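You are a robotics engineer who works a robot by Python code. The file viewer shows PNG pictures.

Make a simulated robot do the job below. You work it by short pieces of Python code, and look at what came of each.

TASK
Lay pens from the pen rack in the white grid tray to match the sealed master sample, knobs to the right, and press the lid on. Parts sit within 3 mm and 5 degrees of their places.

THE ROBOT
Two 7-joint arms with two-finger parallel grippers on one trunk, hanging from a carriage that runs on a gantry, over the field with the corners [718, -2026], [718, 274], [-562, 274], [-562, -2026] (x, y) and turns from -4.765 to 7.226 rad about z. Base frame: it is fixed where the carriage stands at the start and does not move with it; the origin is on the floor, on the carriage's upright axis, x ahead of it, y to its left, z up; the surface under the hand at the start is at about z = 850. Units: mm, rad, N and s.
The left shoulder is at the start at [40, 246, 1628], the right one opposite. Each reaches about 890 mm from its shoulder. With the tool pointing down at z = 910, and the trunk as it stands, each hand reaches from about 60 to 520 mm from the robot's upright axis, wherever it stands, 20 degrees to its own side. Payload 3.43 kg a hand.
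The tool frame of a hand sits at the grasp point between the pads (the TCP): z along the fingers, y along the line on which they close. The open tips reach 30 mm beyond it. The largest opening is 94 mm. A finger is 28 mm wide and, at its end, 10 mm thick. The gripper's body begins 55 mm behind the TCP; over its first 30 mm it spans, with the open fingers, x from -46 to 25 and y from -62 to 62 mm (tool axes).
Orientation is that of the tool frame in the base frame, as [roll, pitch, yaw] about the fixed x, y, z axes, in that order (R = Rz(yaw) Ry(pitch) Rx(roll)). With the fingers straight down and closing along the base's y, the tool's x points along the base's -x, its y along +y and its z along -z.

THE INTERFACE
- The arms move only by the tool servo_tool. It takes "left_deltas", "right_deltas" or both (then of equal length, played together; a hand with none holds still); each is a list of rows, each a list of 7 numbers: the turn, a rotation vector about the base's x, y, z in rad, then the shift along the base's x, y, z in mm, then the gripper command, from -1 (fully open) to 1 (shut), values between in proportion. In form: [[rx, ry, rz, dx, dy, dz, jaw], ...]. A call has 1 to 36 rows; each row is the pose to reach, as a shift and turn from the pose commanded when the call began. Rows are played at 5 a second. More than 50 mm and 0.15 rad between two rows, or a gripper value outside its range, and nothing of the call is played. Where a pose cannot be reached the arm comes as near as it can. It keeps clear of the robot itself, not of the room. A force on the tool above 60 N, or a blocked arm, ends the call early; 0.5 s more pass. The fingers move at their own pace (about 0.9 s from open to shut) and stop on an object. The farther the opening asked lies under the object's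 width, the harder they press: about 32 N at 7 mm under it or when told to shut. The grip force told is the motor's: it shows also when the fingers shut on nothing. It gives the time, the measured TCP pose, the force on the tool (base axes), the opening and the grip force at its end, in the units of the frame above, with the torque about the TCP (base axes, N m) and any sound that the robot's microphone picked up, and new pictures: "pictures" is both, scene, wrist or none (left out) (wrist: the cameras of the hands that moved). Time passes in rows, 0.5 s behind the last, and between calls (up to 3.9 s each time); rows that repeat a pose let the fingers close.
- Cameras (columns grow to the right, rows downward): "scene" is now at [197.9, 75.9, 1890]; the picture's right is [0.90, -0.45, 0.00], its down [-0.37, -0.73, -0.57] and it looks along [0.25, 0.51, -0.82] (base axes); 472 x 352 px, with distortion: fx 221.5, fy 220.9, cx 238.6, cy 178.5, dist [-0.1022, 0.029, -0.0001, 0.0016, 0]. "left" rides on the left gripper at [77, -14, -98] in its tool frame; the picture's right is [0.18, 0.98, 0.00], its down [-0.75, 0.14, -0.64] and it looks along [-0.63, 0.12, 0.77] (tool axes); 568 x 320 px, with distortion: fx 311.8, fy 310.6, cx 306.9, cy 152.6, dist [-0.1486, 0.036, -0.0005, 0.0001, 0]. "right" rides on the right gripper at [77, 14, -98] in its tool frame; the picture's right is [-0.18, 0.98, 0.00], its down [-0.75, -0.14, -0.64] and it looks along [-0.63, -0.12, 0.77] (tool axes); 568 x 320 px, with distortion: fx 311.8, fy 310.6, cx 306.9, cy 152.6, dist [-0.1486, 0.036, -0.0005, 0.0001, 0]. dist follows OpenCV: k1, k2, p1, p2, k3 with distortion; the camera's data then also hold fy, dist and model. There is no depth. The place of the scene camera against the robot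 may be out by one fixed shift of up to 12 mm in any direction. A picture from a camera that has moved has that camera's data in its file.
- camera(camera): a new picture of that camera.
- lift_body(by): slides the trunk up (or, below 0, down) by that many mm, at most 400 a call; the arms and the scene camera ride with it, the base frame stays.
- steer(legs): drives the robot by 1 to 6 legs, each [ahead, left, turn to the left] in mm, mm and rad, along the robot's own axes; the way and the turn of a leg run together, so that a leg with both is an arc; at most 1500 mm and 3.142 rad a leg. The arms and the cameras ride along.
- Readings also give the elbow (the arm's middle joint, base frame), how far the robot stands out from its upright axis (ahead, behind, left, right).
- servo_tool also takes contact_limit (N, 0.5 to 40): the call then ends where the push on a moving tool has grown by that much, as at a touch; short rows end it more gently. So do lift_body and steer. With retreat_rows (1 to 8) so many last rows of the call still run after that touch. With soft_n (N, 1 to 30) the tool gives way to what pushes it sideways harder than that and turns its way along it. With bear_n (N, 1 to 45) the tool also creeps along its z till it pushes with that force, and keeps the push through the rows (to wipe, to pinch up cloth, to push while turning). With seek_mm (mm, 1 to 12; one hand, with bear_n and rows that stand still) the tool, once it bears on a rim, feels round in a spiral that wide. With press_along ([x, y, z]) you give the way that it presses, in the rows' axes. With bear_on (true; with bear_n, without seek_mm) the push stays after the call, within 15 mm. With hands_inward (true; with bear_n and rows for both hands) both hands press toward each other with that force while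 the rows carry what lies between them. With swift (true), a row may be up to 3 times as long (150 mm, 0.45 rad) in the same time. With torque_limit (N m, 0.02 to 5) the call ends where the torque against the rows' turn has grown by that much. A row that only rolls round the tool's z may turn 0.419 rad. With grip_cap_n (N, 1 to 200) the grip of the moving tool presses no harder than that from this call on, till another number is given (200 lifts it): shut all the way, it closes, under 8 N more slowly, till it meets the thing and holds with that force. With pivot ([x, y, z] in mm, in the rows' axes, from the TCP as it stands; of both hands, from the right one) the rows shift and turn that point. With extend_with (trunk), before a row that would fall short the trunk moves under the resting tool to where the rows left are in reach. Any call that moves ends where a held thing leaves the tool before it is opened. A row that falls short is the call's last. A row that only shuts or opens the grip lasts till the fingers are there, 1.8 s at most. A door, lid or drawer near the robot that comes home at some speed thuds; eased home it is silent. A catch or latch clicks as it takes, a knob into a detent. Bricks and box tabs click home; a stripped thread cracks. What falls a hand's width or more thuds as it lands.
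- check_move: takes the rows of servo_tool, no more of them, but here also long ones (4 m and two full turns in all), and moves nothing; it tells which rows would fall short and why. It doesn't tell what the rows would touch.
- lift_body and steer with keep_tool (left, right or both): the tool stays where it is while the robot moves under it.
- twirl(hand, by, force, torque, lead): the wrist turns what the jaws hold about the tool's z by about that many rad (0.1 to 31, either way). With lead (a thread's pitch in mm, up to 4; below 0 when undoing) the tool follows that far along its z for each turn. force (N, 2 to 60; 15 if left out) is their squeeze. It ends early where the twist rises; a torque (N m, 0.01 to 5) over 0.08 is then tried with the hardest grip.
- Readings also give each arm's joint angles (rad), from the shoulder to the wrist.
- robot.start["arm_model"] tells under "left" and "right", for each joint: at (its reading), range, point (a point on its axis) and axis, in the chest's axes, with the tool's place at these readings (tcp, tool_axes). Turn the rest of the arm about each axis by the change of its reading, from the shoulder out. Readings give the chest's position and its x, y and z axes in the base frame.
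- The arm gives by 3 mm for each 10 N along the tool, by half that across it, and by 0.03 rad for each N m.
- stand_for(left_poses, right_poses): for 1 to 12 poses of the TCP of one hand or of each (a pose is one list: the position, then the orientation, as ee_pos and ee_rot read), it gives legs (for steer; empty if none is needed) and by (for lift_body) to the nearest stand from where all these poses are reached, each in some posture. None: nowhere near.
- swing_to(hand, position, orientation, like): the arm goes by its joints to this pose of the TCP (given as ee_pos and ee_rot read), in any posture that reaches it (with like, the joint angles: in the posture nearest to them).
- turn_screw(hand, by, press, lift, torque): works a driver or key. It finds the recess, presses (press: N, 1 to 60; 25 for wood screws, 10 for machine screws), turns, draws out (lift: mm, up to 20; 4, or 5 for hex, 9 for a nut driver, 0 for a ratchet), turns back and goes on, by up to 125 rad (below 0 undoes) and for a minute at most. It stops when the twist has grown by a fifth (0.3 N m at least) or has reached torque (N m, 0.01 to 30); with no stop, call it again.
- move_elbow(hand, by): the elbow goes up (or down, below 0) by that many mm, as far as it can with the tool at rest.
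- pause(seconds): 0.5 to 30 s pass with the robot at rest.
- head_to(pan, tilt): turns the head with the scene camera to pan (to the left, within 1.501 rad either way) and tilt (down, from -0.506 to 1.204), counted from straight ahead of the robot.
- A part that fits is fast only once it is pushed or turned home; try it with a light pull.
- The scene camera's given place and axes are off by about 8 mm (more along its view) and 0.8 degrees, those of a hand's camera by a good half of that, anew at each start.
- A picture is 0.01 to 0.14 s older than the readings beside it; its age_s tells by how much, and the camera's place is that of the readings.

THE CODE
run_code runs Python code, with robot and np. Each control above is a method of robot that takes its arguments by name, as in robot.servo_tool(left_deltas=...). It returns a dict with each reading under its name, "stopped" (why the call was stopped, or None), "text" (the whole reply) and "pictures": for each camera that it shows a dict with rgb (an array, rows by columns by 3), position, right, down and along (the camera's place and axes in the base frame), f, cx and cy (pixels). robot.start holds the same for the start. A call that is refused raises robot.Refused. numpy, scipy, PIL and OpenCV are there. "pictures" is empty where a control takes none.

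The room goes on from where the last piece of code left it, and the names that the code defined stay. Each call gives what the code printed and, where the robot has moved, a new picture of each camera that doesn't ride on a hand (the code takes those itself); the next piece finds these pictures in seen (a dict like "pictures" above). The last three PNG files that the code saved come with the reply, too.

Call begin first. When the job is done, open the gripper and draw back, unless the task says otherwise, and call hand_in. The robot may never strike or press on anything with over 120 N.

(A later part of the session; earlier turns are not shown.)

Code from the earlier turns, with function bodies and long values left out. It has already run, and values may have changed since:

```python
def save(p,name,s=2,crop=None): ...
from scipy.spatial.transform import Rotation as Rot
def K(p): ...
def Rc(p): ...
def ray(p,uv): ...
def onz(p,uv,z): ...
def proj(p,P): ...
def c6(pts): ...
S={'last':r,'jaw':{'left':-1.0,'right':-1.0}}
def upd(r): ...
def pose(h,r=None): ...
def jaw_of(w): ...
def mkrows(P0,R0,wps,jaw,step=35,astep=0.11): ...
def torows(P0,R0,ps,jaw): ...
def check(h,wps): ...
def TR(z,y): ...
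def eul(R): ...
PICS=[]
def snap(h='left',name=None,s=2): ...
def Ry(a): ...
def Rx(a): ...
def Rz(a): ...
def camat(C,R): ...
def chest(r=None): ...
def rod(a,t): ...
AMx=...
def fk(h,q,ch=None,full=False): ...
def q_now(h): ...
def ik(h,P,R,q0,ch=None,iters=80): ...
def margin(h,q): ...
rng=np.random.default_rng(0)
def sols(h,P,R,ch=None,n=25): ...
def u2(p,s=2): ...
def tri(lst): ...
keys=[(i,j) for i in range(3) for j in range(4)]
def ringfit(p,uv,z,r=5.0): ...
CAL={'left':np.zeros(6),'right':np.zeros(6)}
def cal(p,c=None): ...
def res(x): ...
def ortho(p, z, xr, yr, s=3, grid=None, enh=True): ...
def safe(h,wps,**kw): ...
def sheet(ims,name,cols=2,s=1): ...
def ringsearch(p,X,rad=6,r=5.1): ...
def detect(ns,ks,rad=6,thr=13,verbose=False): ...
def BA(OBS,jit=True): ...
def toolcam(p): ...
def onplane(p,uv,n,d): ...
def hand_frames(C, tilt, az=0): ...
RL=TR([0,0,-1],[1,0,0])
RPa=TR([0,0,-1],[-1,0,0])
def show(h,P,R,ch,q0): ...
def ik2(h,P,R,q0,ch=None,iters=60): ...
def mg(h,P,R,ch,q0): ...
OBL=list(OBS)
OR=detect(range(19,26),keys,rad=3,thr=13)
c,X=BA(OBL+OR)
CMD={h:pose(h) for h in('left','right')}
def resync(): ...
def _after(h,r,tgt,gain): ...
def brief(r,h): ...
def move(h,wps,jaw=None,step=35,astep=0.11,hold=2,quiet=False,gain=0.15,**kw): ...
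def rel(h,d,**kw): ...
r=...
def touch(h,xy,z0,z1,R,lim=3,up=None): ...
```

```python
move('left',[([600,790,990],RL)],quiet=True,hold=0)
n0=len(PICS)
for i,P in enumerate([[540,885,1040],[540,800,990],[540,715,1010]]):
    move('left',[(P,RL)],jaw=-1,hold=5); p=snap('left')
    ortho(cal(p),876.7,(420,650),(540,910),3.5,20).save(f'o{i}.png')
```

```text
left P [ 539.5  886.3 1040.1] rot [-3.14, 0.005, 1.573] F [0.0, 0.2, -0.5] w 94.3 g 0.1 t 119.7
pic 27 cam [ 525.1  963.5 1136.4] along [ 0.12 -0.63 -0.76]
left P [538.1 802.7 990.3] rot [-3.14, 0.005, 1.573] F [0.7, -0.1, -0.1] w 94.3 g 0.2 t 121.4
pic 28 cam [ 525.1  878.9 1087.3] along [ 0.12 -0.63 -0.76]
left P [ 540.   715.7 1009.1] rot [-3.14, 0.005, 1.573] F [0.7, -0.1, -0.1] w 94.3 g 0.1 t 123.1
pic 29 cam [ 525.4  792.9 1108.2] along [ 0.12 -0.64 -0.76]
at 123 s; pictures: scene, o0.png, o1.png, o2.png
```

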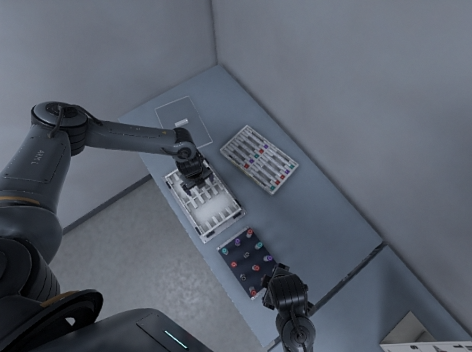

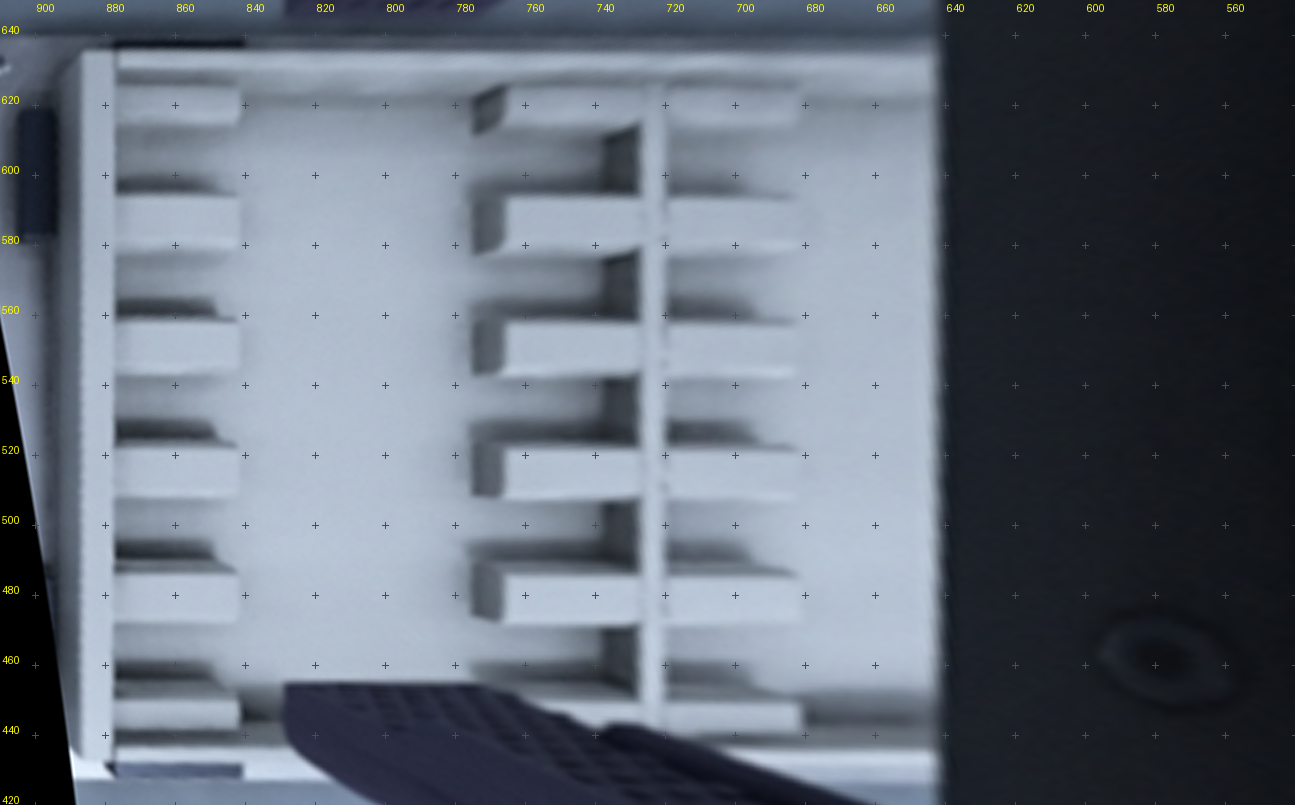

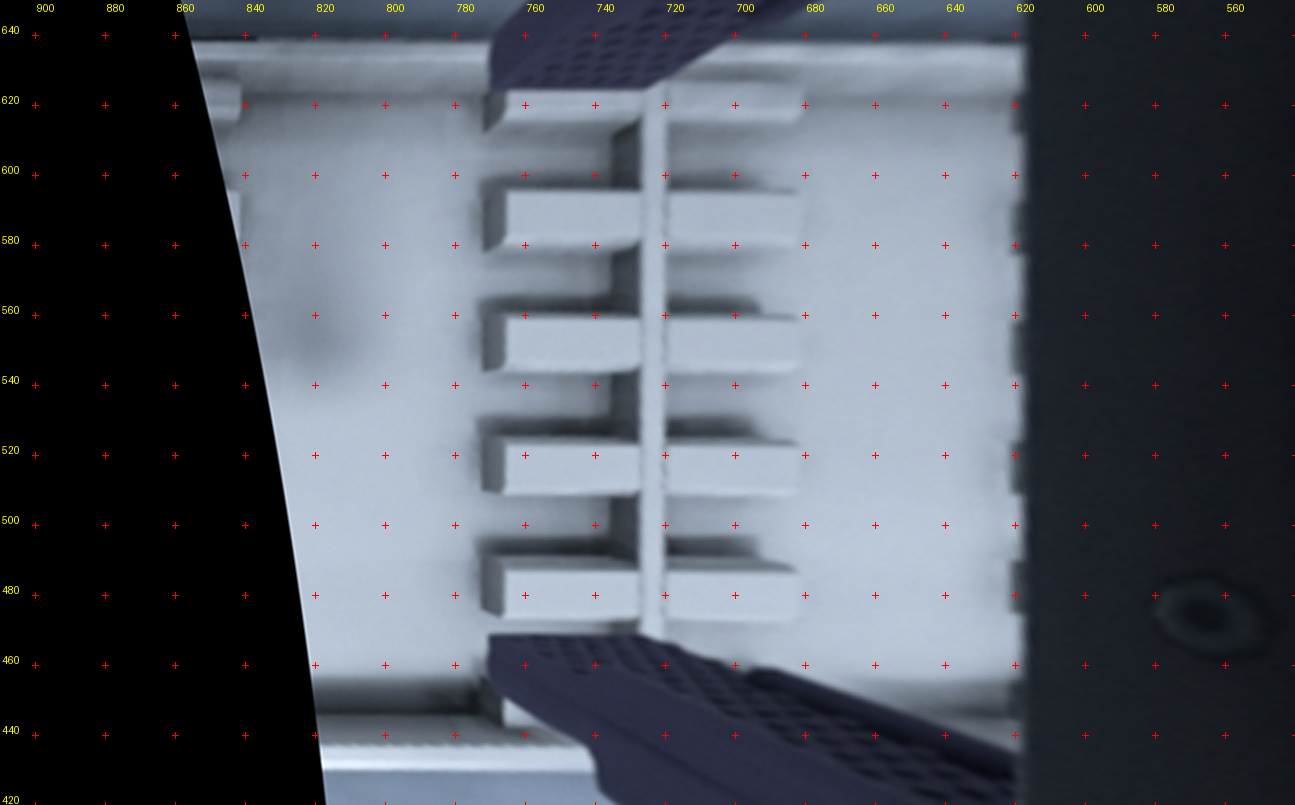

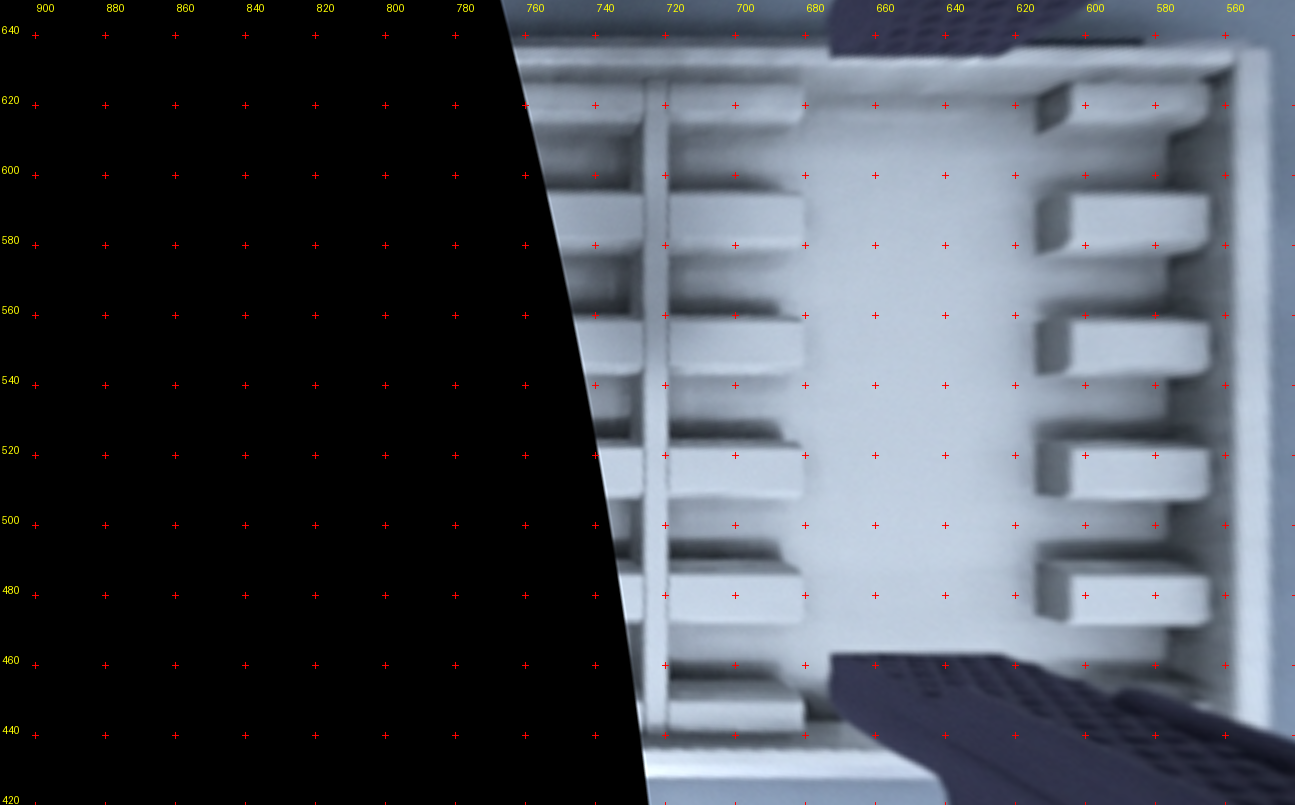

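```python
def prof(p,z,xr,yr,axis,s=4):
    a=np.asarray(ortho(cal(p),z,xr,yr,s)).astype(float).mean(2)
    if axis=='y': return np.arange(yr[1],yr[0],-1/s),a.mean(0)
    return np.arange(xr[1],xr[0],-1/s),a.mean(1)
def edges(t,v,thr=1.2):
    from scipy.ndimage import gaussian_filter1d
    g=np.gradient(gaussian_filter1d(v,1.5)); out=[]
    for i in range(2,len(g)-2):
        if abs(g[i])>thr and abs(g[i])>=abs(g[i-1]) and abs(g[i])>abs(g[i+1]): out.append((round(float(t[i]),1),round(float(g[i]),1)))
    return out
for n in(1,2,3,4,18,26,27,28,29):
    print(n,'y',edges(*prof(PICS[n],877.2,(492,502),(712,736),'y')))
for n in(1,2,3,4,18,26,27,28,29):
    print(n,'x',edges(*prof(PICS[n],876.7,(465,600),(703,716),'x'),thr=1.5))
ortho(cal(PICS[6]),865,(740,1000),(500,760),4,20).save('o0.png')
ortho(cal(PICS[7]),865,(720,980),(640,900),4,20).save('o1.png')
```

```text
1 y [(728.0, 10.3), (721.2, -8.8), (715.8, 1.3)]
2 y [(726.5, 8.3), (719.8, -7.3)]
3 y [(726.5, 5.1), (719.8, -8.6), (714.2, 2.8)]
4 y [(727.5, 6.4), (720.5, -7.7)]
18 y [(735.5, -2.6), (728.0, 11.9), (721.0, -7.9)]
26 y [(735.2, -4.3), (726.5, 12.0), (719.8, -7.6)]
27 y [(727.8, 8.6), (720.8, -5.1)]
28 y [(727.8, 12.4), (720.8, -9.5)]
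29 y [(735.5, 14.8), (733.8, -1.5), (733.0, -1.5), (730.5, -2.2), (726.2, 15.3), (719.5, -12.9)]
1 x [(592.8, 6.1), (576.2, -3.6), (573.2, -1.5), (556.8, 5.7), (540.8, -5.7), (535.5, 1.9), (520.8, 7.6), (505.0, -5.5), (488.5, -3.7), (484.8, 9.5), (471.8, -1.7), (469.2, -21.1)]
2 x [(595.0, 4.5), (577.8, -2.5), (558.8, 5.9), (542.0, -2.9), (522.8, 6.3), (506.5, -4.9), (500.8, 1.5), (486.5, 7.3), (470.5, -5.6)]
3 x [(594.8, 4.8), (578.8, -3.1), (558.8, 6.0), (543.0, -2.9), (522.5, 7.1), (506.5, -3.6), (491.5, -4.0), (486.5, 9.3), (471.0, -5.2)]
4 x [(599.2, -2.9), (595.2, 9.0), (581.5, -2.6), (578.8, -5.4), (564.2, -3.9), (559.0, 7.9), (543.8, -6.8), (529.2, -3.9), (524.8, 4.5), (522.2, 7.6), (507.8, -7.8), (494.8, -4.1), (490.2, 3.4), (486.0, 7.6), (472.0, -6.6)]
18 x [(599.2, -2.1), (594.0, 7.7), (577.5, -3.3), (565.0, -4.2), (558.2, 8.8), (542.8, -4.7), (530.0, -4.0), (521.8, 8.3), (507.2, -5.2), (495.8, -6.3), (492.0, -1.9), (489.5, 5.9), (485.8, 8.4), (471.5, -4.3)]
26 x [(599.0, -3.2), (597.2, -2.9), (593.5, 9.7), (585.8, -9.7), (518.5, 15.9), (506.2, -6.6), (494.0, -5.4), (488.8, 8.0), (484.5, 9.0), (470.5, -4.2)]
27 x [(598.0, -1.8), (593.8, 7.0), (576.8, -3.0), (565.2, -2.9), (558.0, 7.3), (542.2, -3.6), (530.0, -5.7), (521.5, 7.0), (507.5, -3.2), (495.5, -3.6), (489.5, 3.6), (485.2, 7.1), (471.5, -3.4)]
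28 x [(599.0, -2.2), (595.2, 9.0), (579.2, -3.0), (578.0, -3.0), (565.2, -5.0), (559.2, 9.0), (543.8, -4.7), (531.2, -5.9), (527.8, -1.7), (525.0, 7.5), (522.8, 8.9), (508.5, -5.1), (496.8, -8.0), (493.8, -1.8), (491.0, 7.1), (486.8, 9.4), (473.0, -4.5)]
29 x [(599.2, -2.2), (595.2, 9.1), (579.0, -3.5), (577.8, -3.3), (572.8, 1.7), (565.2, -4.1), (562.5, -1.9), (560.0, 9.4), (558.5, 7.5), (546.5, 1.7), (543.0, -6.4), (530.2, -6.5), (524.5, 9.7), (522.0, 10.4), (508.2, -5.3), (496.2, -8.7), (493.0, -2.8), (490.2, 10.4), (486.0, 10.7), (472.2, -6.0)]
at 123 s; pictures: o0.png, o1.png
```

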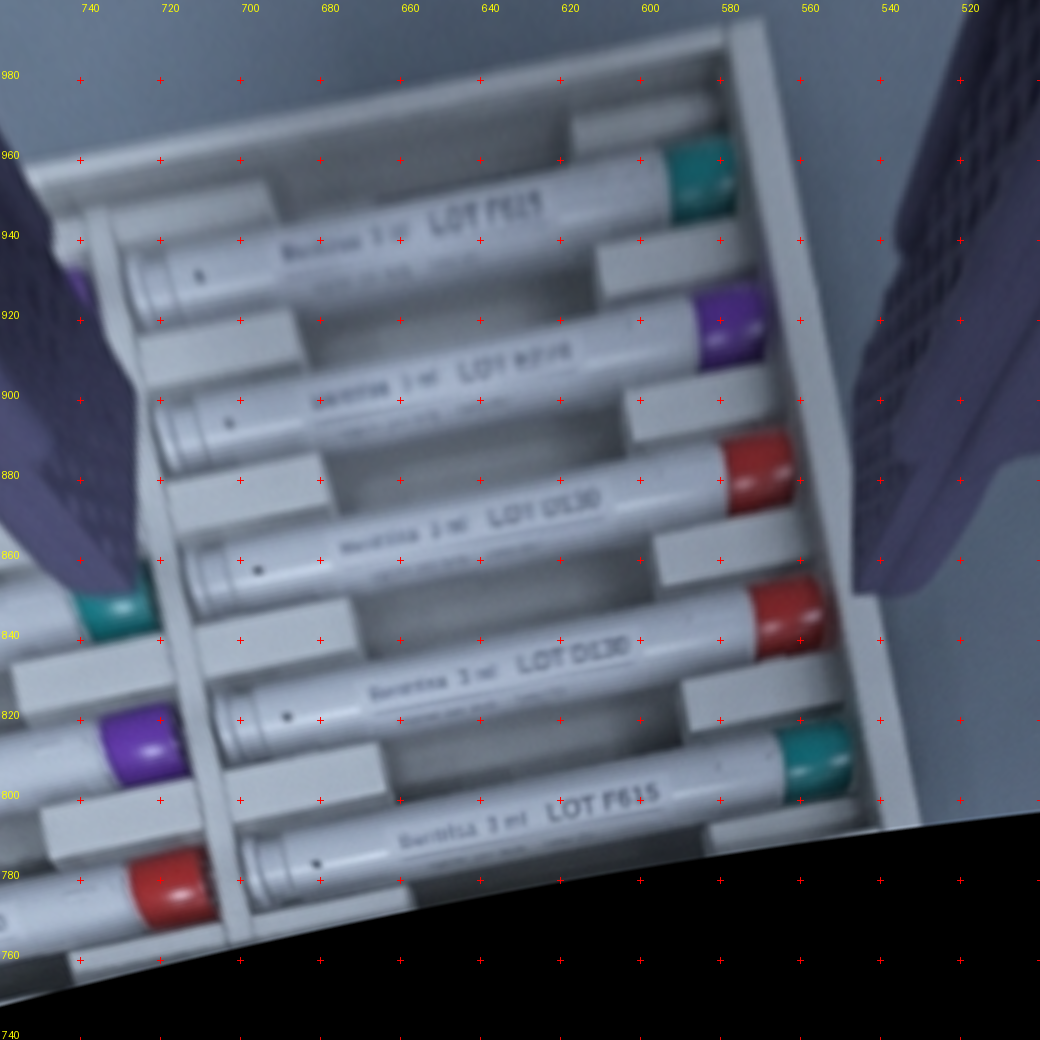

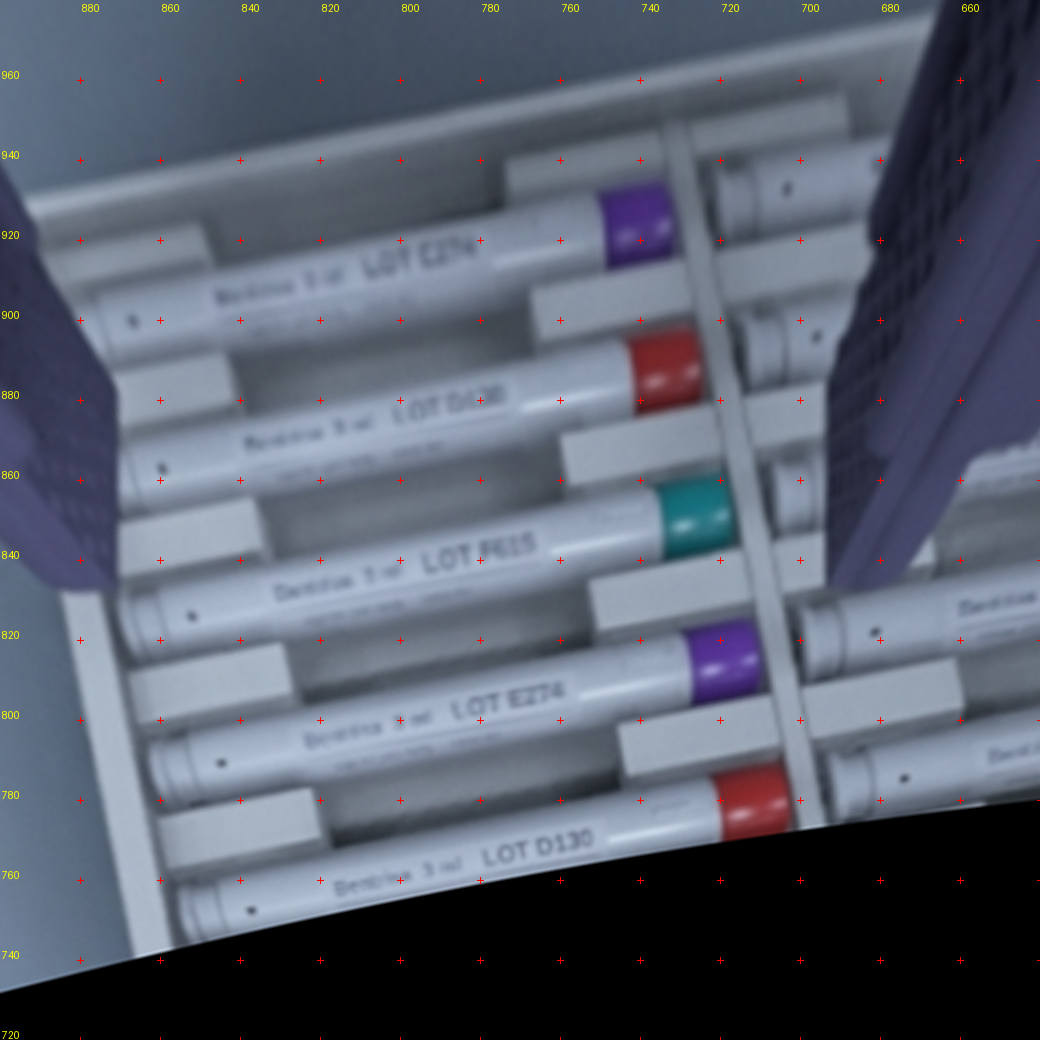

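```python
CAMN={'left':(np.array([77,-14,-98.]),None),'right':(np.array([77,14,-98.]),None)}
def toolcam(p):
    # camera in the tool frame: mean nominal mount over all pictures, plus the calibration
    h=p['hand']; ps=[q for q in PICS if q['hand']==h]
    M=np.mean([Rc(q)@q['tool'][1] for q in ps],0); U,_,Vt=np.linalg.svd(M); M=U@Vt
    c=CAL[h]; M=M@Rot.from_rotvec(np.radians(c[3:])).as_matrix().T
    q=dict(p); q['position']=CAMN[h][0]+c[:3]; q['right'],q['down'],q['along']=M
    return q
tc=toolcam(PICS[26])
print(onplane(tc,u2([(570,168),(645,176),(560,200),(650,205),(555,224),(651,237),(541,228),(671,244),(520,370),(690,385),(603,168)]),[1,0,0],13))
SLX=[461,496.7,532.5,568.3,604]; SLY={'L':804.5,'R':642.7}
PENP={k:np.array([475.2+58*k[0]+0.2*k[1],276.7+58*k[1]-0.15*k[0],1004.6]) for k in keys}
k=(2,3)
safe('right',[([*PENP[k][:2],1075],RPa)],jaw=jaw_of(44),hold=3); print(q_now('right'))
p=snap('right','r.png'); print(ringsearch(cal(p),PENP[k]))
```

```text
[[ 13.    -8.2   27.65]
 [ 13.    10.28  29.68]
 [ 13.    -9.54  12.38]
 [ 13.    10.94  16.24]
 [ 13.    -9.9    2.61]
 [ 13.    10.59   3.16]
 [ 13.   -12.63   0.38]
 [ 13.    14.85   1.67]
 [ 13.   -12.29 -39.59]
 [ 13.    15.3  -38.25]
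 [ 13.    -0.2   30.29]]
right P [ 590.9  451.7 1074. ] rot [-3.14, 0.0, -1.567] F [-0.4, -0.1, -0.2] w 44.2 g 0.0 t 125.0
[ 0.09 -0.08 -0.85  1.59  0.1  -1.71 -0.45]
pic 30 cam [ 578.1  375.5 1171.2] along [ 0.12  0.63 -0.77]
(array([307.15,  68.3 ]), array([-0.86,  0.39]), np.float64(47.94446220463175))
at 125 s; pictures: scene, r.png
```

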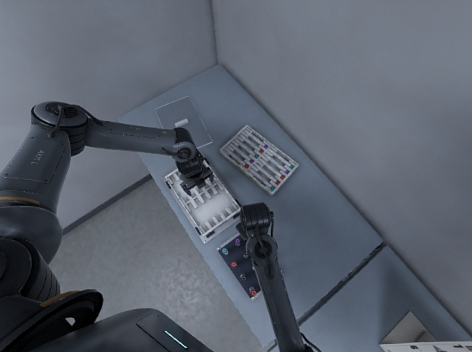

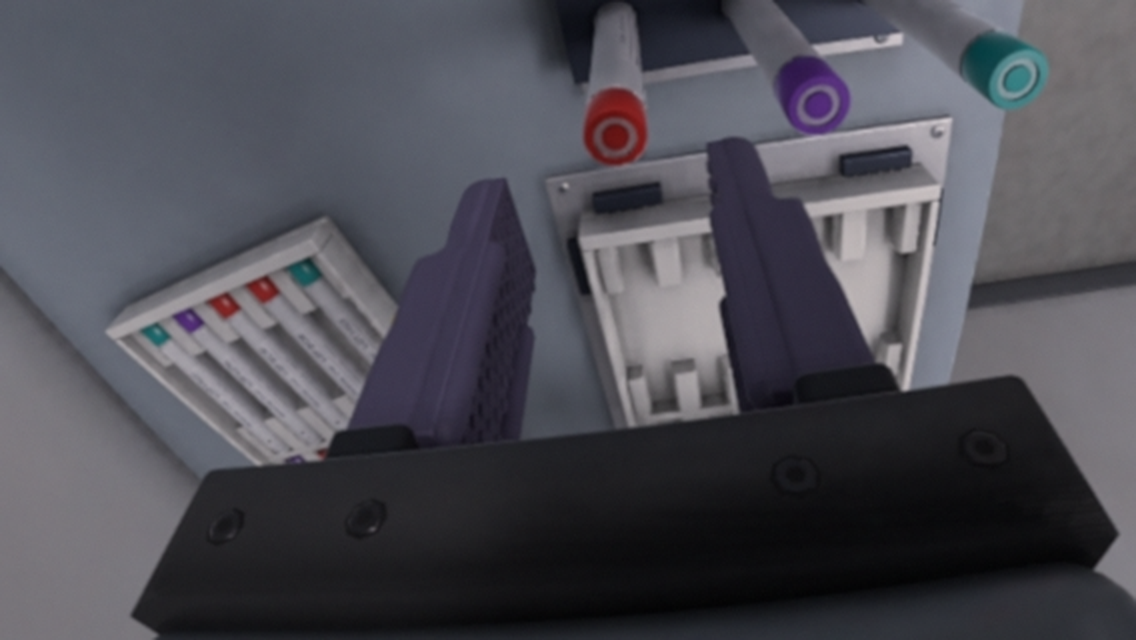

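```python
def settle(h,P,R,tol=0.6,n=3,**kw):
    # trim the residual error of the pose
    for i in range(n):
        Pm,Rm=pose(h); e=np.array(P,float)-Pm; er=Rot.from_matrix(R@Rm.T).as_rotvec()
        if np.abs(e).max()<=tol and np.abs(er).max()<0.008: break
        row=[*map(float,er*0.7),*map(float,e*0.85),float(S['jaw'][h])]
        r=upd(robot.servo_tool(**{h+'_deltas':[row]*3},**kw))
        CMD[h]=(np.array(P,float),R)
    return pose(h)[0]
move('left',[([560,720,1060],RL),([600,760,1130],RL)],jaw=jaw_of(40))
r=move('right',[([*PENP[k][:2],1045],RPa)])
r=move('right',[([*PENP[k][:2],1002],RPa)],step=8,contact_limit=5)
print(settle('right',[*PENP[k][:2],1002],RPa))
snap('right','r0.png')
r=rel('right',[0,0,0],jaw=1,hold=5,gain=0)
snap('right','r1.png')
```

```text
left P [ 598.1  759.4 1130.8] rot [3.138, 0.001, 1.573] F [0.2, 0.0, -0.3] w 39.8 g 0.1 t 126.5
right P [ 591.8  451.6 1045.7] rot [-3.14, 0.0, -1.567] F [-0.8, 0.4, -0.1] w 44.2 g 0.2 t 127.2
right P [ 592.6  449.7 1003.2] rot [-3.14, 0.0, -1.567] F [-0.4, 0.4, -0.3] w 44.2 g 0.1 t 129.5
[ 593.1  450.4 1001.4]
pic 31 cam [ 577.3  372.7 1099.6] along [ 0.12  0.63 -0.77]
right P [ 592.9  450.4 1001.3] rot [3.141, 0.0, -1.57] F [0.4, 0.8, -0.3] w 18.0 g 32.2 t 133.7
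pic 32 cam [ 577.1  372.7 1099.6] along [ 0.12  0.63 -0.77]
at 134 s; pictures: scene, r0.png, r1.png
```

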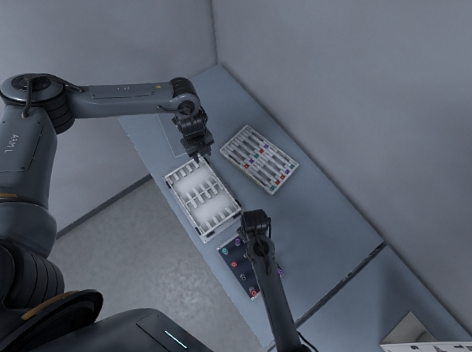

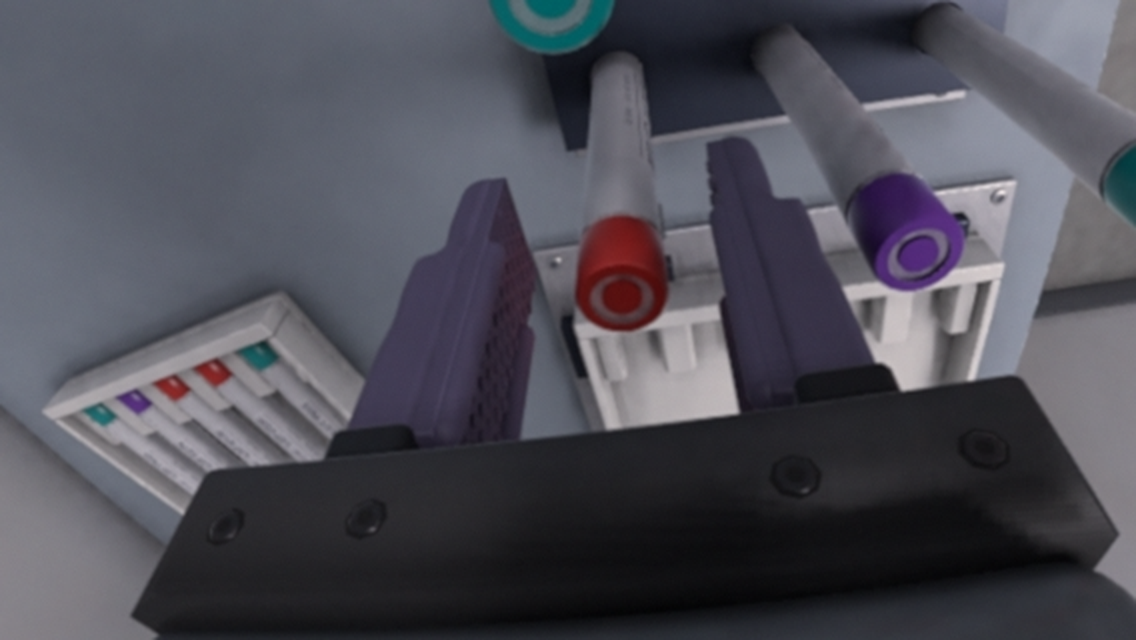

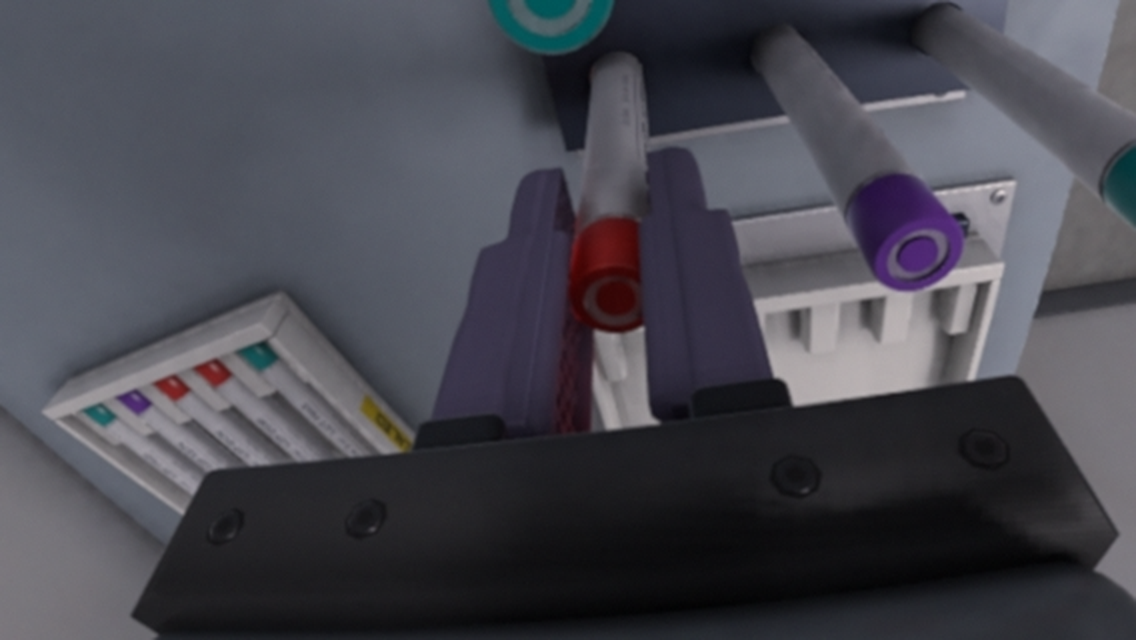

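```python
r=rel('right',[0,0,20],step=5,contact_limit=10)
r=rel('right',[0,0,60],step=15)
snap('right','r0.png')
HP=np.array([620,545,1085.]); HR=TR([0,1,0],[0,0,1])
print(HR)
way=[([591,500,1090],RPa),(HP,HR)]
print(check('right',way))
print(check('left',[([620,611,1150],RL),([620,611,1109],RL)]))
```

```text
right P [ 592.4  450.4 1020.9] rot [3.141, 0.0, -1.57] F [0.6, 0.2, 0.4] w 18.0 g 31.5 t 135.1
right P [ 592.9  450.7 1082.5] rot [3.141, 0.0, -1.57] F [0.4, 0.2, 0.6] w 18.0 g 31.6 t 136.4
pic 33 cam [ 579.6  372.  1180.3] along [ 0.12  0.63 -0.77]
[[-1.  0.  0.]
 [ 0.  0.  1.]
 [ 0.  1.  0.]]
right hand would fall short: row 1, 2 (row 1: the arm would meet the robot's body; short by 14.0 mm and 0.0 rad; another posture of the arm reaches the last pose; with extend_with the robot looks for a place from which the rows are in reach)
every row is in reach
at 136 s; pictures: scene, r0.png
```

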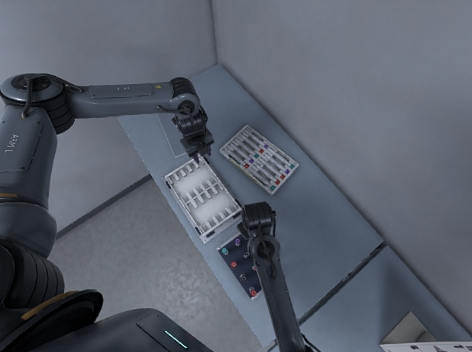

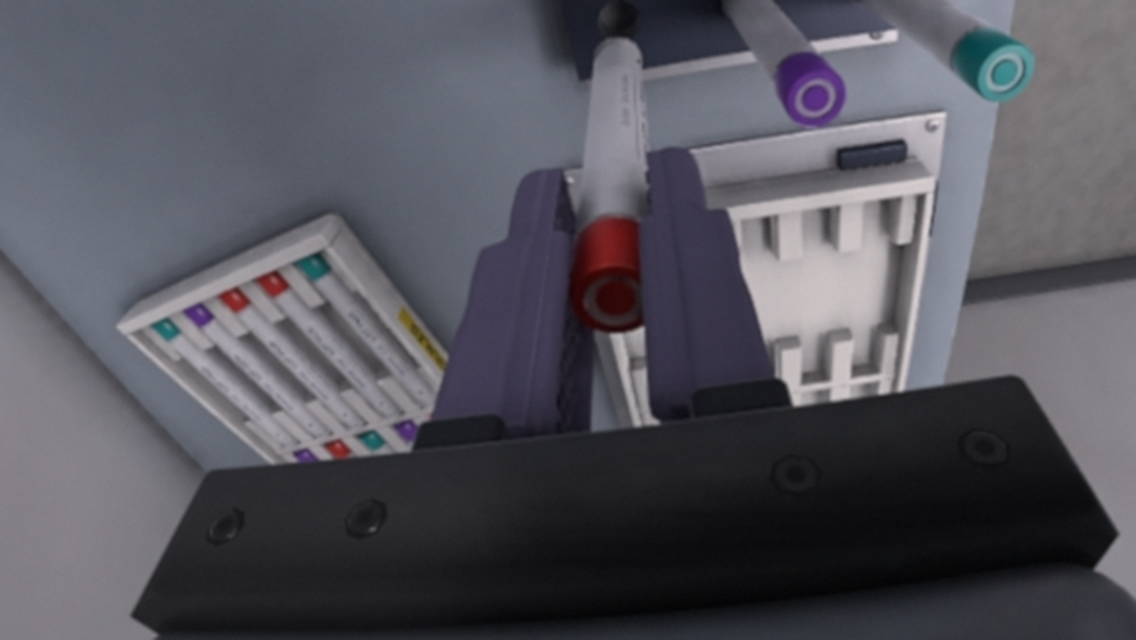

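```python
print(q_now('right'),S['last']['right_elbow'])
r=upd(robot.move_elbow(hand='right',by=80)); brief(r,'right'); resync()
print(q_now('right'),S['last']['right_elbow'])
print(check('right',way))
print(check('right',[(HP,HR)]))
print(check('right',[(HP+[30,0,0],HR)]))
```

```text
[ 0.09 -0.08 -0.83  1.62  0.08 -1.74 -0.45] [460.3, 113.3, 1245.4]
right P [ 592.5  450.8 1082.2] rot [3.141, 0.001, -1.568] F [0.4, 0.3, 0.0] w 18.0 g 32.1 t 138.1
    ['right hand out of reach, approached as far as the arm can: row 1']
[ 0.3  -0.08 -1.18  1.46  1.26 -1.83 -1.28] [513.2, 141.8, 1260.0]
right hand would fall short: row 1, 2 (row 1: the arm would meet the robot's body; short by 13.0 mm and 0.0 rad; another posture of the arm reaches the last pose; with extend_with the robot looks for a place from which the rows are in reach)
right hand would fall short: row 1 (row 1: the arm would meet the robot's body; short by 92.0 mm and 1.972 rad; another posture of the arm reaches the last pose; with extend_with the robot looks for a place from which the rows are in reach)
right hand would fall short: row 1 (row 1: the arm would meet the robot's body; short by 104.0 mm and 1.972 rad; another posture of the arm reaches the last pose; with extend_with the robot looks for a place from which the rows are in reach)
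at 138 s; pictures: scene
```

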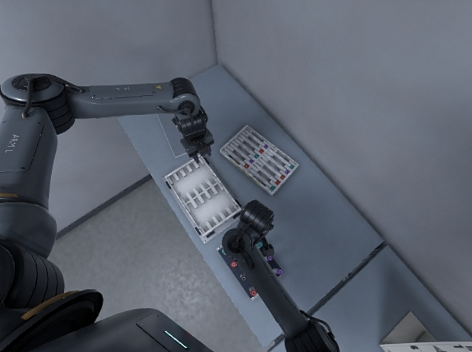

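```python
for h in AMx: AMx[h]['rg'][1,0]=-0.08; AMx[h]['rg'][5,0]=-1.85
def fam(h,P,R,ch=None,n=14):
    lo,hi=AMx[h]['rg'].T; out=[]
    for i in range(n):
        q,ok=ik2(h,np.array(P,float),R,lo+(hi-lo)*rng.uniform(.2,.8,7),ch,70)
        if ok and all(np.abs(q-o).max()>0.3 for o in out): out.append(q)
    out.sort(key=lambda q:-margin(h,q).min())
    print(h,np.array(P))
    for q in out[:4]: print('    ',q,margin(h,q).min().round(2),fk(h,q,ch,True)[2][3].round())
    return out
for P in([592,450,1082],[475,277,1002],[475,277,1080],[475,450,1080]): fam('right',P,RPa)
fam('right',HP,HR)
fam('right',HP,TR([0,1,-.4],[0,.4,1]))
fam('right',[680,500,1085],HR);
```

```text
right [ 592  450 1082]
     [ 1.19 -0.04 -1.88  1.47 -1.24 -0.35  1.89] 0.04 [ 702.  204. 1443.]
     [ 0.15 -0.06 -0.97  1.59  0.53 -1.75 -0.75] 0.02 [ 476.  117. 1246.]
right [ 475  277 1002]
     [-0.22  0.37 -0.85  1.91 -0.66 -1.46  0.37] 0.39 [ 419.  -62. 1256.]
     [-0.26  0.35 -1.06  1.91  0.59 -1.46 -0.69] 0.39 [ 399.  -61. 1257.]
     [-0.26  0.39 -0.94  1.93 -0.05 -1.47 -0.16] 0.38 [ 407.  -72. 1261.]
     [ 0.79  0.31 -1.92  1.85 -1.18 -0.88  1.87] 0.29 [ 669.   63. 1335.]
right [ 475  277 1080]
     [ 1.13  0.15 -2.11  2.1  -1.26 -0.68  2.33] 0.21 [ 718.  137. 1418.]
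     [-0.12  0.47 -1.2   2.15  0.49 -1.69 -0.45] 0.16 [ 453.  -77. 1263.]
right [ 475  450 1080]
     [ 0.03 -0.02 -1.13  1.71  0.14 -1.74 -0.2 ] 0.06 [ 441.   91. 1239.]
right [ 620.  545. 1085.]
     [ 0.4   0.26 -1.41  1.22  0.2   0.45  2.1 ] 0.34 [ 577.   48. 1270.]
     [ 0.25  0.21 -1.1   1.22 -0.12  0.45  1.84] 0.29 [ 538.   46. 1254.]
right [ 620.  545. 1085.]
     [ 0.37  0.31 -1.23  1.47 -0.16 -0.08  2.01] 0.39 [ 579.   28. 1272.]
right [ 680  500 1085]
     [ 0.32  0.32 -1.09  1.22 -0.14  0.54  1.93] 0.4 [ 569.   18. 1268.]
at 138 s; pictures: none, as the robot has not moved
```

```python
r=upd(robot.move_elbow(hand='right',by=-13)); brief(r,'right'); resync()
print(q_now('right'),S['last']['right_elbow'])
for way in ([([600,455,1085],Rx(25)@RPa),(HP,HR)],[([605,460,1085],Rx(35)@RPa@Rz(25)),(HP,HR)],[([605,460,1090],Rx(35)@RPa@Rz(-25)),(HP,HR)]):
    print(way[0][1][:,0],check('right',way))
```

```text
right P [ 592.9  450.8 1082.3] rot [3.141, 0.0, -1.57] F [-0.8, -0.5, 0.1] w 18.0 g 31.9 t 139.1
[ 0.22 -0.07 -1.09  1.53  0.95 -1.78 -1.06] [494.7, 129.0, 1253.3]
[ 0.   -0.91 -0.42] every row is in reach
[-0.42 -0.74 -0.52] right hand would fall short: row 2 (row 2: the arm would meet the robot's body; short by 83.0 mm and 1.414 rad; another posture of the arm reaches the last pose; with extend_with the robot looks for a place from which the rows are in reach)
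[ 0.42 -0.74 -0.52] every row is in reach
at 139 s; pictures: scene
```

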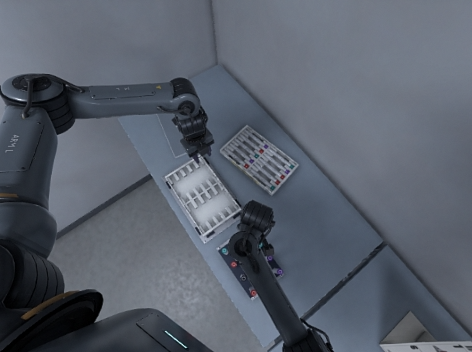

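```python
LEFTIN={kk for kk in keys if kk!=(2,3)}
COL={(0,0):'red',(0,1):'black',(0,2):'red',(0,3):'teal',(1,0):'teal',(1,1):'red',(1,2):'black',(1,3):'purple',(2,0):'purple',(2,1):'purple',(2,2):'teal',(2,3):'red'}
def box(x,y,z,s=10):
    g=[np.linspace(a,b,max(2,int((b-a)/s)+1)) for a,b in(x,y,z)]
    return np.array(np.meshgrid(*g)).reshape(3,-1).T
def parts(w=19):
    return dict(fing=np.r_[box((-14,14),(w/2,w/2+14),(-55,30),7),box((-14,14),(-w/2-14,-w/2),(-55,30),7)],body=np.r_[box((-46,25),(-62,62),(-85,-55)),box((-50,50),(-62,62),(-240,-85),12)],cam=box((50,110),(-30,45),(-135,-75)))
PENPTS=np.c_[np.zeros(32),np.zeros(32),np.linspace(-3,150,32)]
def clearance(ps,withpen=True):
    pr=parts(); 
    if withpen: pr['pen']=PENPTS
    out={}
    C=np.array([PENP[kk] for kk in LEFTIN])
    for nm,pts in pr.items():
        m=1e9
        for P,R in ps:
            W=P+pts@R.T
            dh=np.maximum(np.linalg.norm(W[:,None,:2]-C[None,:,:2],axis=2)-9.5,0); dz=np.maximum(W[:,2:3]-1005,0)
            d=min(np.hypot(dh,dz).min(),W[:,2].min()-892)
            m=min(m,d-(9.5 if nm=='pen' else 0))
        out[nm]=round(float(m))
    return out
way=[([600,455,1088],Rx(25)@RPa),(HP,HR)]
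print(clearance(mkrows(*CMD['right'],way,1,10,0.04)))
```

```text
{'fing': 55, 'body': 18, 'cam': 39, 'pen': 31}
at 139 s; pictures: none, as the robot has not moved
```

```python
r=move('right',way,hold=3); print(q_now('right'))
print(settle('right',HP,HR))
r=safe('left',[([620,680,1165],RL),([620,611,1160],RL)],hold=3); print(q_now('left'))
pl=snap('left','l.png'); pr=snap('right','r.png')
```

```text
right P [ 601.7  458.  1086.9] rot [3.091, 0.466, -1.618] F [0.4, -0.1, -0.2] w 18.0 g 32.0 t 142.0
    ["right hand out of reach, approached as far as the arm can: row 5 (row 5: the arm would meet the robot's body; short by 3.0 mm and 0.052 rad)"]
[-0.17 -0.18 -0.38  1.76 -0.64 -1.33 -0.2 ]
Traceback (most recent call last):
  File "code37", line 3, in <module>
    print(settle('right',HP,HR))
          ~~~~~~^^^^^^^^^^^^^^^
  File "code31", line 8, in settle
    r=upd(robot.servo_tool(**{h+'_deltas':[row]*3},**kw))
          ~~~~~~~~~~~~~~~~^^^^^^^^^^^^^^^^^^^^^^^^^^^^^^
Refused: row 1 steps farther than a row can; nothing moved
at 142 s; pictures: scene
```

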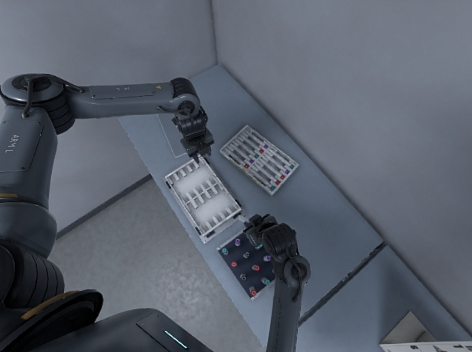

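```python
class Short(Exception): pass
_move=move
def move(h,wps,ok_stop=False,**kw):
    r=_move(h,wps,**kw)
    if 'out of reach' in r['text'] or (r['stopped'] and not ok_stop): raise Short(r['stopped'] or 'short')
    return r
_settle=settle
def settle(h,P,R,**kw):
    assert np.linalg.norm(pose(h)[0]-P)<8 and Rot.from_matrix(R@pose(h)[1].T).magnitude()<0.08
    return _settle(h,P,R,**kw)
def jpath(h,qa,qb,n=25): return [fk(h,qa+(qb-qa)*t) for t in np.linspace(0,1,n)]
QH,ok=ik2('right',HP,HR,[0.4,0.26,-1.41,1.22,0.2,0.45,2.1]); print(QH,ok)
ps=jpath('right',q_now('right'),QH)
for P,R in ps[::3]: print(P,P+150*R[:,2],P+R@[80,14,-100])
print(clearance(ps))
print(check('right',[(CMD['right'][0]+[20,0,0],None)]))
```

```text
[ 0.37  0.25 -1.35  1.21  0.14  0.46  2.05] True
[ 600.8   457.41 1087.75] [596.22 525.15 953.99] [ 586.6   341.2  1141.53]
[ 602.71  506.4  1095.01] [605.41 594.63 973.73] [ 565.99  388.65 1132.21]
[ 602.27  544.73 1100.06] [611.12 650.01 993.58] [ 546.33  431.18 1124.03]
[ 601.42  572.01 1102.14] [ 615.25  691.17 1012.08] [ 530.14  465.76 1117.18]
[ 601.6   588.16 1101.32] [ 618.89  718.37 1028.88] [ 519.26  489.62 1111.62]
[ 603.64  593.27 1098.27] [ 622.18  731.99 1044.28] [ 514.7   500.5  1107.21]
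[ 607.69  587.58 1093.97] [ 624.36  732.44 1058.77] [ 516.73  496.88 1103.76]
[ 613.37  571.39 1089.33] [ 624.11  720.06 1072.5 ] [ 525.21  478.19 1101.05]
[ 620.  545. 1085.] [ 620.  695. 1085.] [ 540.  445. 1099.]
{'fing': 61, 'body': 18, 'cam': 50, 'pen': 52}
every row is in reach
at 142 s; pictures: scene
```

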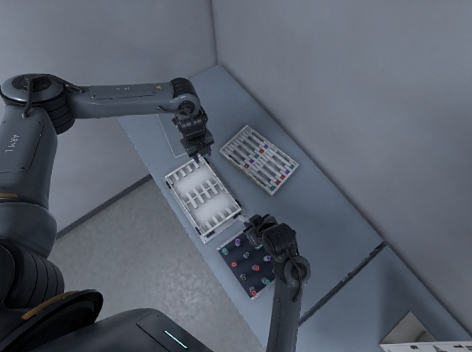

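```python
LWAIT=np.array([610,800,1150.])
move('left',[(LWAIT,RL)])
def swing(h,P,R,like):
    r=upd(robot.swing_to(hand=h,position=[float(a) for a in P],orientation=eul(R),like=[float(a) for a in like])); brief(r,h); print('   q',q_now(h))
    CMD[h]=(np.array(P,float),R) if (not r['stopped'] and np.linalg.norm(pose(h)[0]-P)<4) else pose(h)
    if r['stopped']: raise Short(r['stopped'])
    return r
r=swing('right',HP,HR,QH)
print(settle('right',HP,HR))
pr=snap('right','r.png')
```

```text
left P [ 611.2  800.8 1151. ] rot [-3.138, -0.001, 1.574] F [-0.1, -0.1, 0.5] w 39.8 g 0.1 t 142.8
Traceback (most recent call last):
  File "code39", line 9, in <module>
    r=swing('right',HP,HR,QH)
  File "code39", line 5, in swing
    r=upd(robot.swing_to(hand=h,position=[float(a) for a in P],orientation=eul(R),like=[float(a) for a in like])); brief(r,h); print('   q',q_now(h))
          ~~~~~~~~~~~~~~^^^^^^^^^^^^^^^^^^^^^^^^^^^^^^^^^^^^^^^^^^^^^^^^^^^^^^^^^^^^^^^^^^^^^^^^^^^^^^^^^^^^^^^^
Refused: it found no way there; nothing moved
at 143 s; pictures: scene
```

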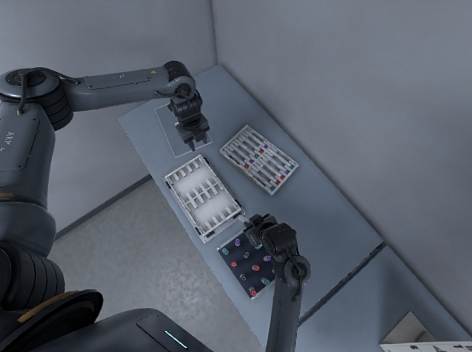

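```python
r=move('right',[([650,450,1090],Rx(30)@RPa)]); print(q_now('right'),S['last']['right_elbow'])
r=upd(robot.move_elbow(hand='right',by=20)); brief(r,'right'); resync()
print(q_now('right'),S['last']['right_elbow'])
def check_rows(h,wps,step=35,astep=0.11):
    ps=mkrows(*CMD[h],wps,0,step,astep)
    return robot.check_move(**{h+'_deltas':torows(*CMD[h],ps[:36],S['jaw'][h])})['text']
print(check_rows('right',[(HP,HR)]))
print(check_rows('right',[([660,470,1090],Rx(60)@RPa@Rz(45)),(HP,HR)]))
```

```text
right P [ 648.4  449.9 1091.1] rot [-3.14, 0.521, -1.577] F [0.2, 0.5, -0.7] w 18.0 g 32.1 t 143.9
[-0.09 -0.17 -0.26  1.7  -0.85 -1.25 -0.11] [406.4, 111.0, 1243.1]
right P [ 647.1  449.2 1090.3] rot [-3.137, 0.518, -1.569] F [0.2, -0.1, 0.1] w 17.9 g 31.9 t 145.3
[ 0.27  0.24 -0.76  1.68 -1.   -0.91  0.66] [552.8, 35.5, 1263.2]
every row is in reach
every row is in reach
at 145 s; pictures: scene
```

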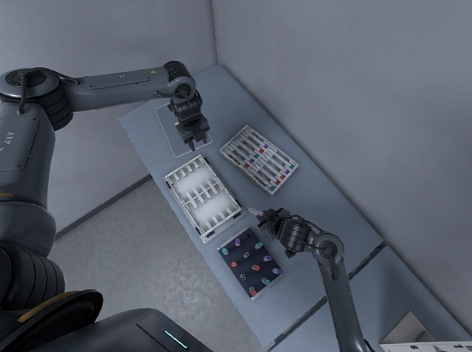

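```python
way=[(HP,HR)]
print(clearance(mkrows(*CMD['right'],way,1,10,0.04)))
r=move('right',way,hold=3); print(q_now('right'))
print(settle('right',HP,HR))
print(check_rows('left',[([620,680,1165],RL),([620,611,1160],RL)]))
r=move('left',[([620,680,1165],RL),([620,611,1160],RL)],hold=3); print(q_now('left'))
pl=snap('left','l.png'); pr=snap('right','r.png')
```

```text
{'fing': 80, 'body': 18, 'cam': 37, 'pen': 60}
right P [ 622.9  544.6 1085.6] rot [1.57, -0.004, -3.14] F [0.0, 0.5, -0.3] w 17.9 g 31.9 t 149.4
[ 0.02 -0.17 -0.22  1.05 -0.97  0.14  1.1 ]
[ 619.9  545.  1084.8]
every row is in reach
left P [ 621.2  609.4 1157.4] rot [3.14, 0.007, 1.574] F [0.3, 0.0, 1.0] w 39.8 g 0.1 t 153.6
[ 1.35  0.74 -1.78  1.85 -1.26 -0.24  0.72]
pic 34 cam [ 606.1  687.  1257.1] along [ 0.12 -0.64 -0.76]
pic 35 cam [ 541.8  446.7 1098.1] along [ 0.63  0.77 -0.12]
at 154 s; pictures: scene, l.png, r.png
```

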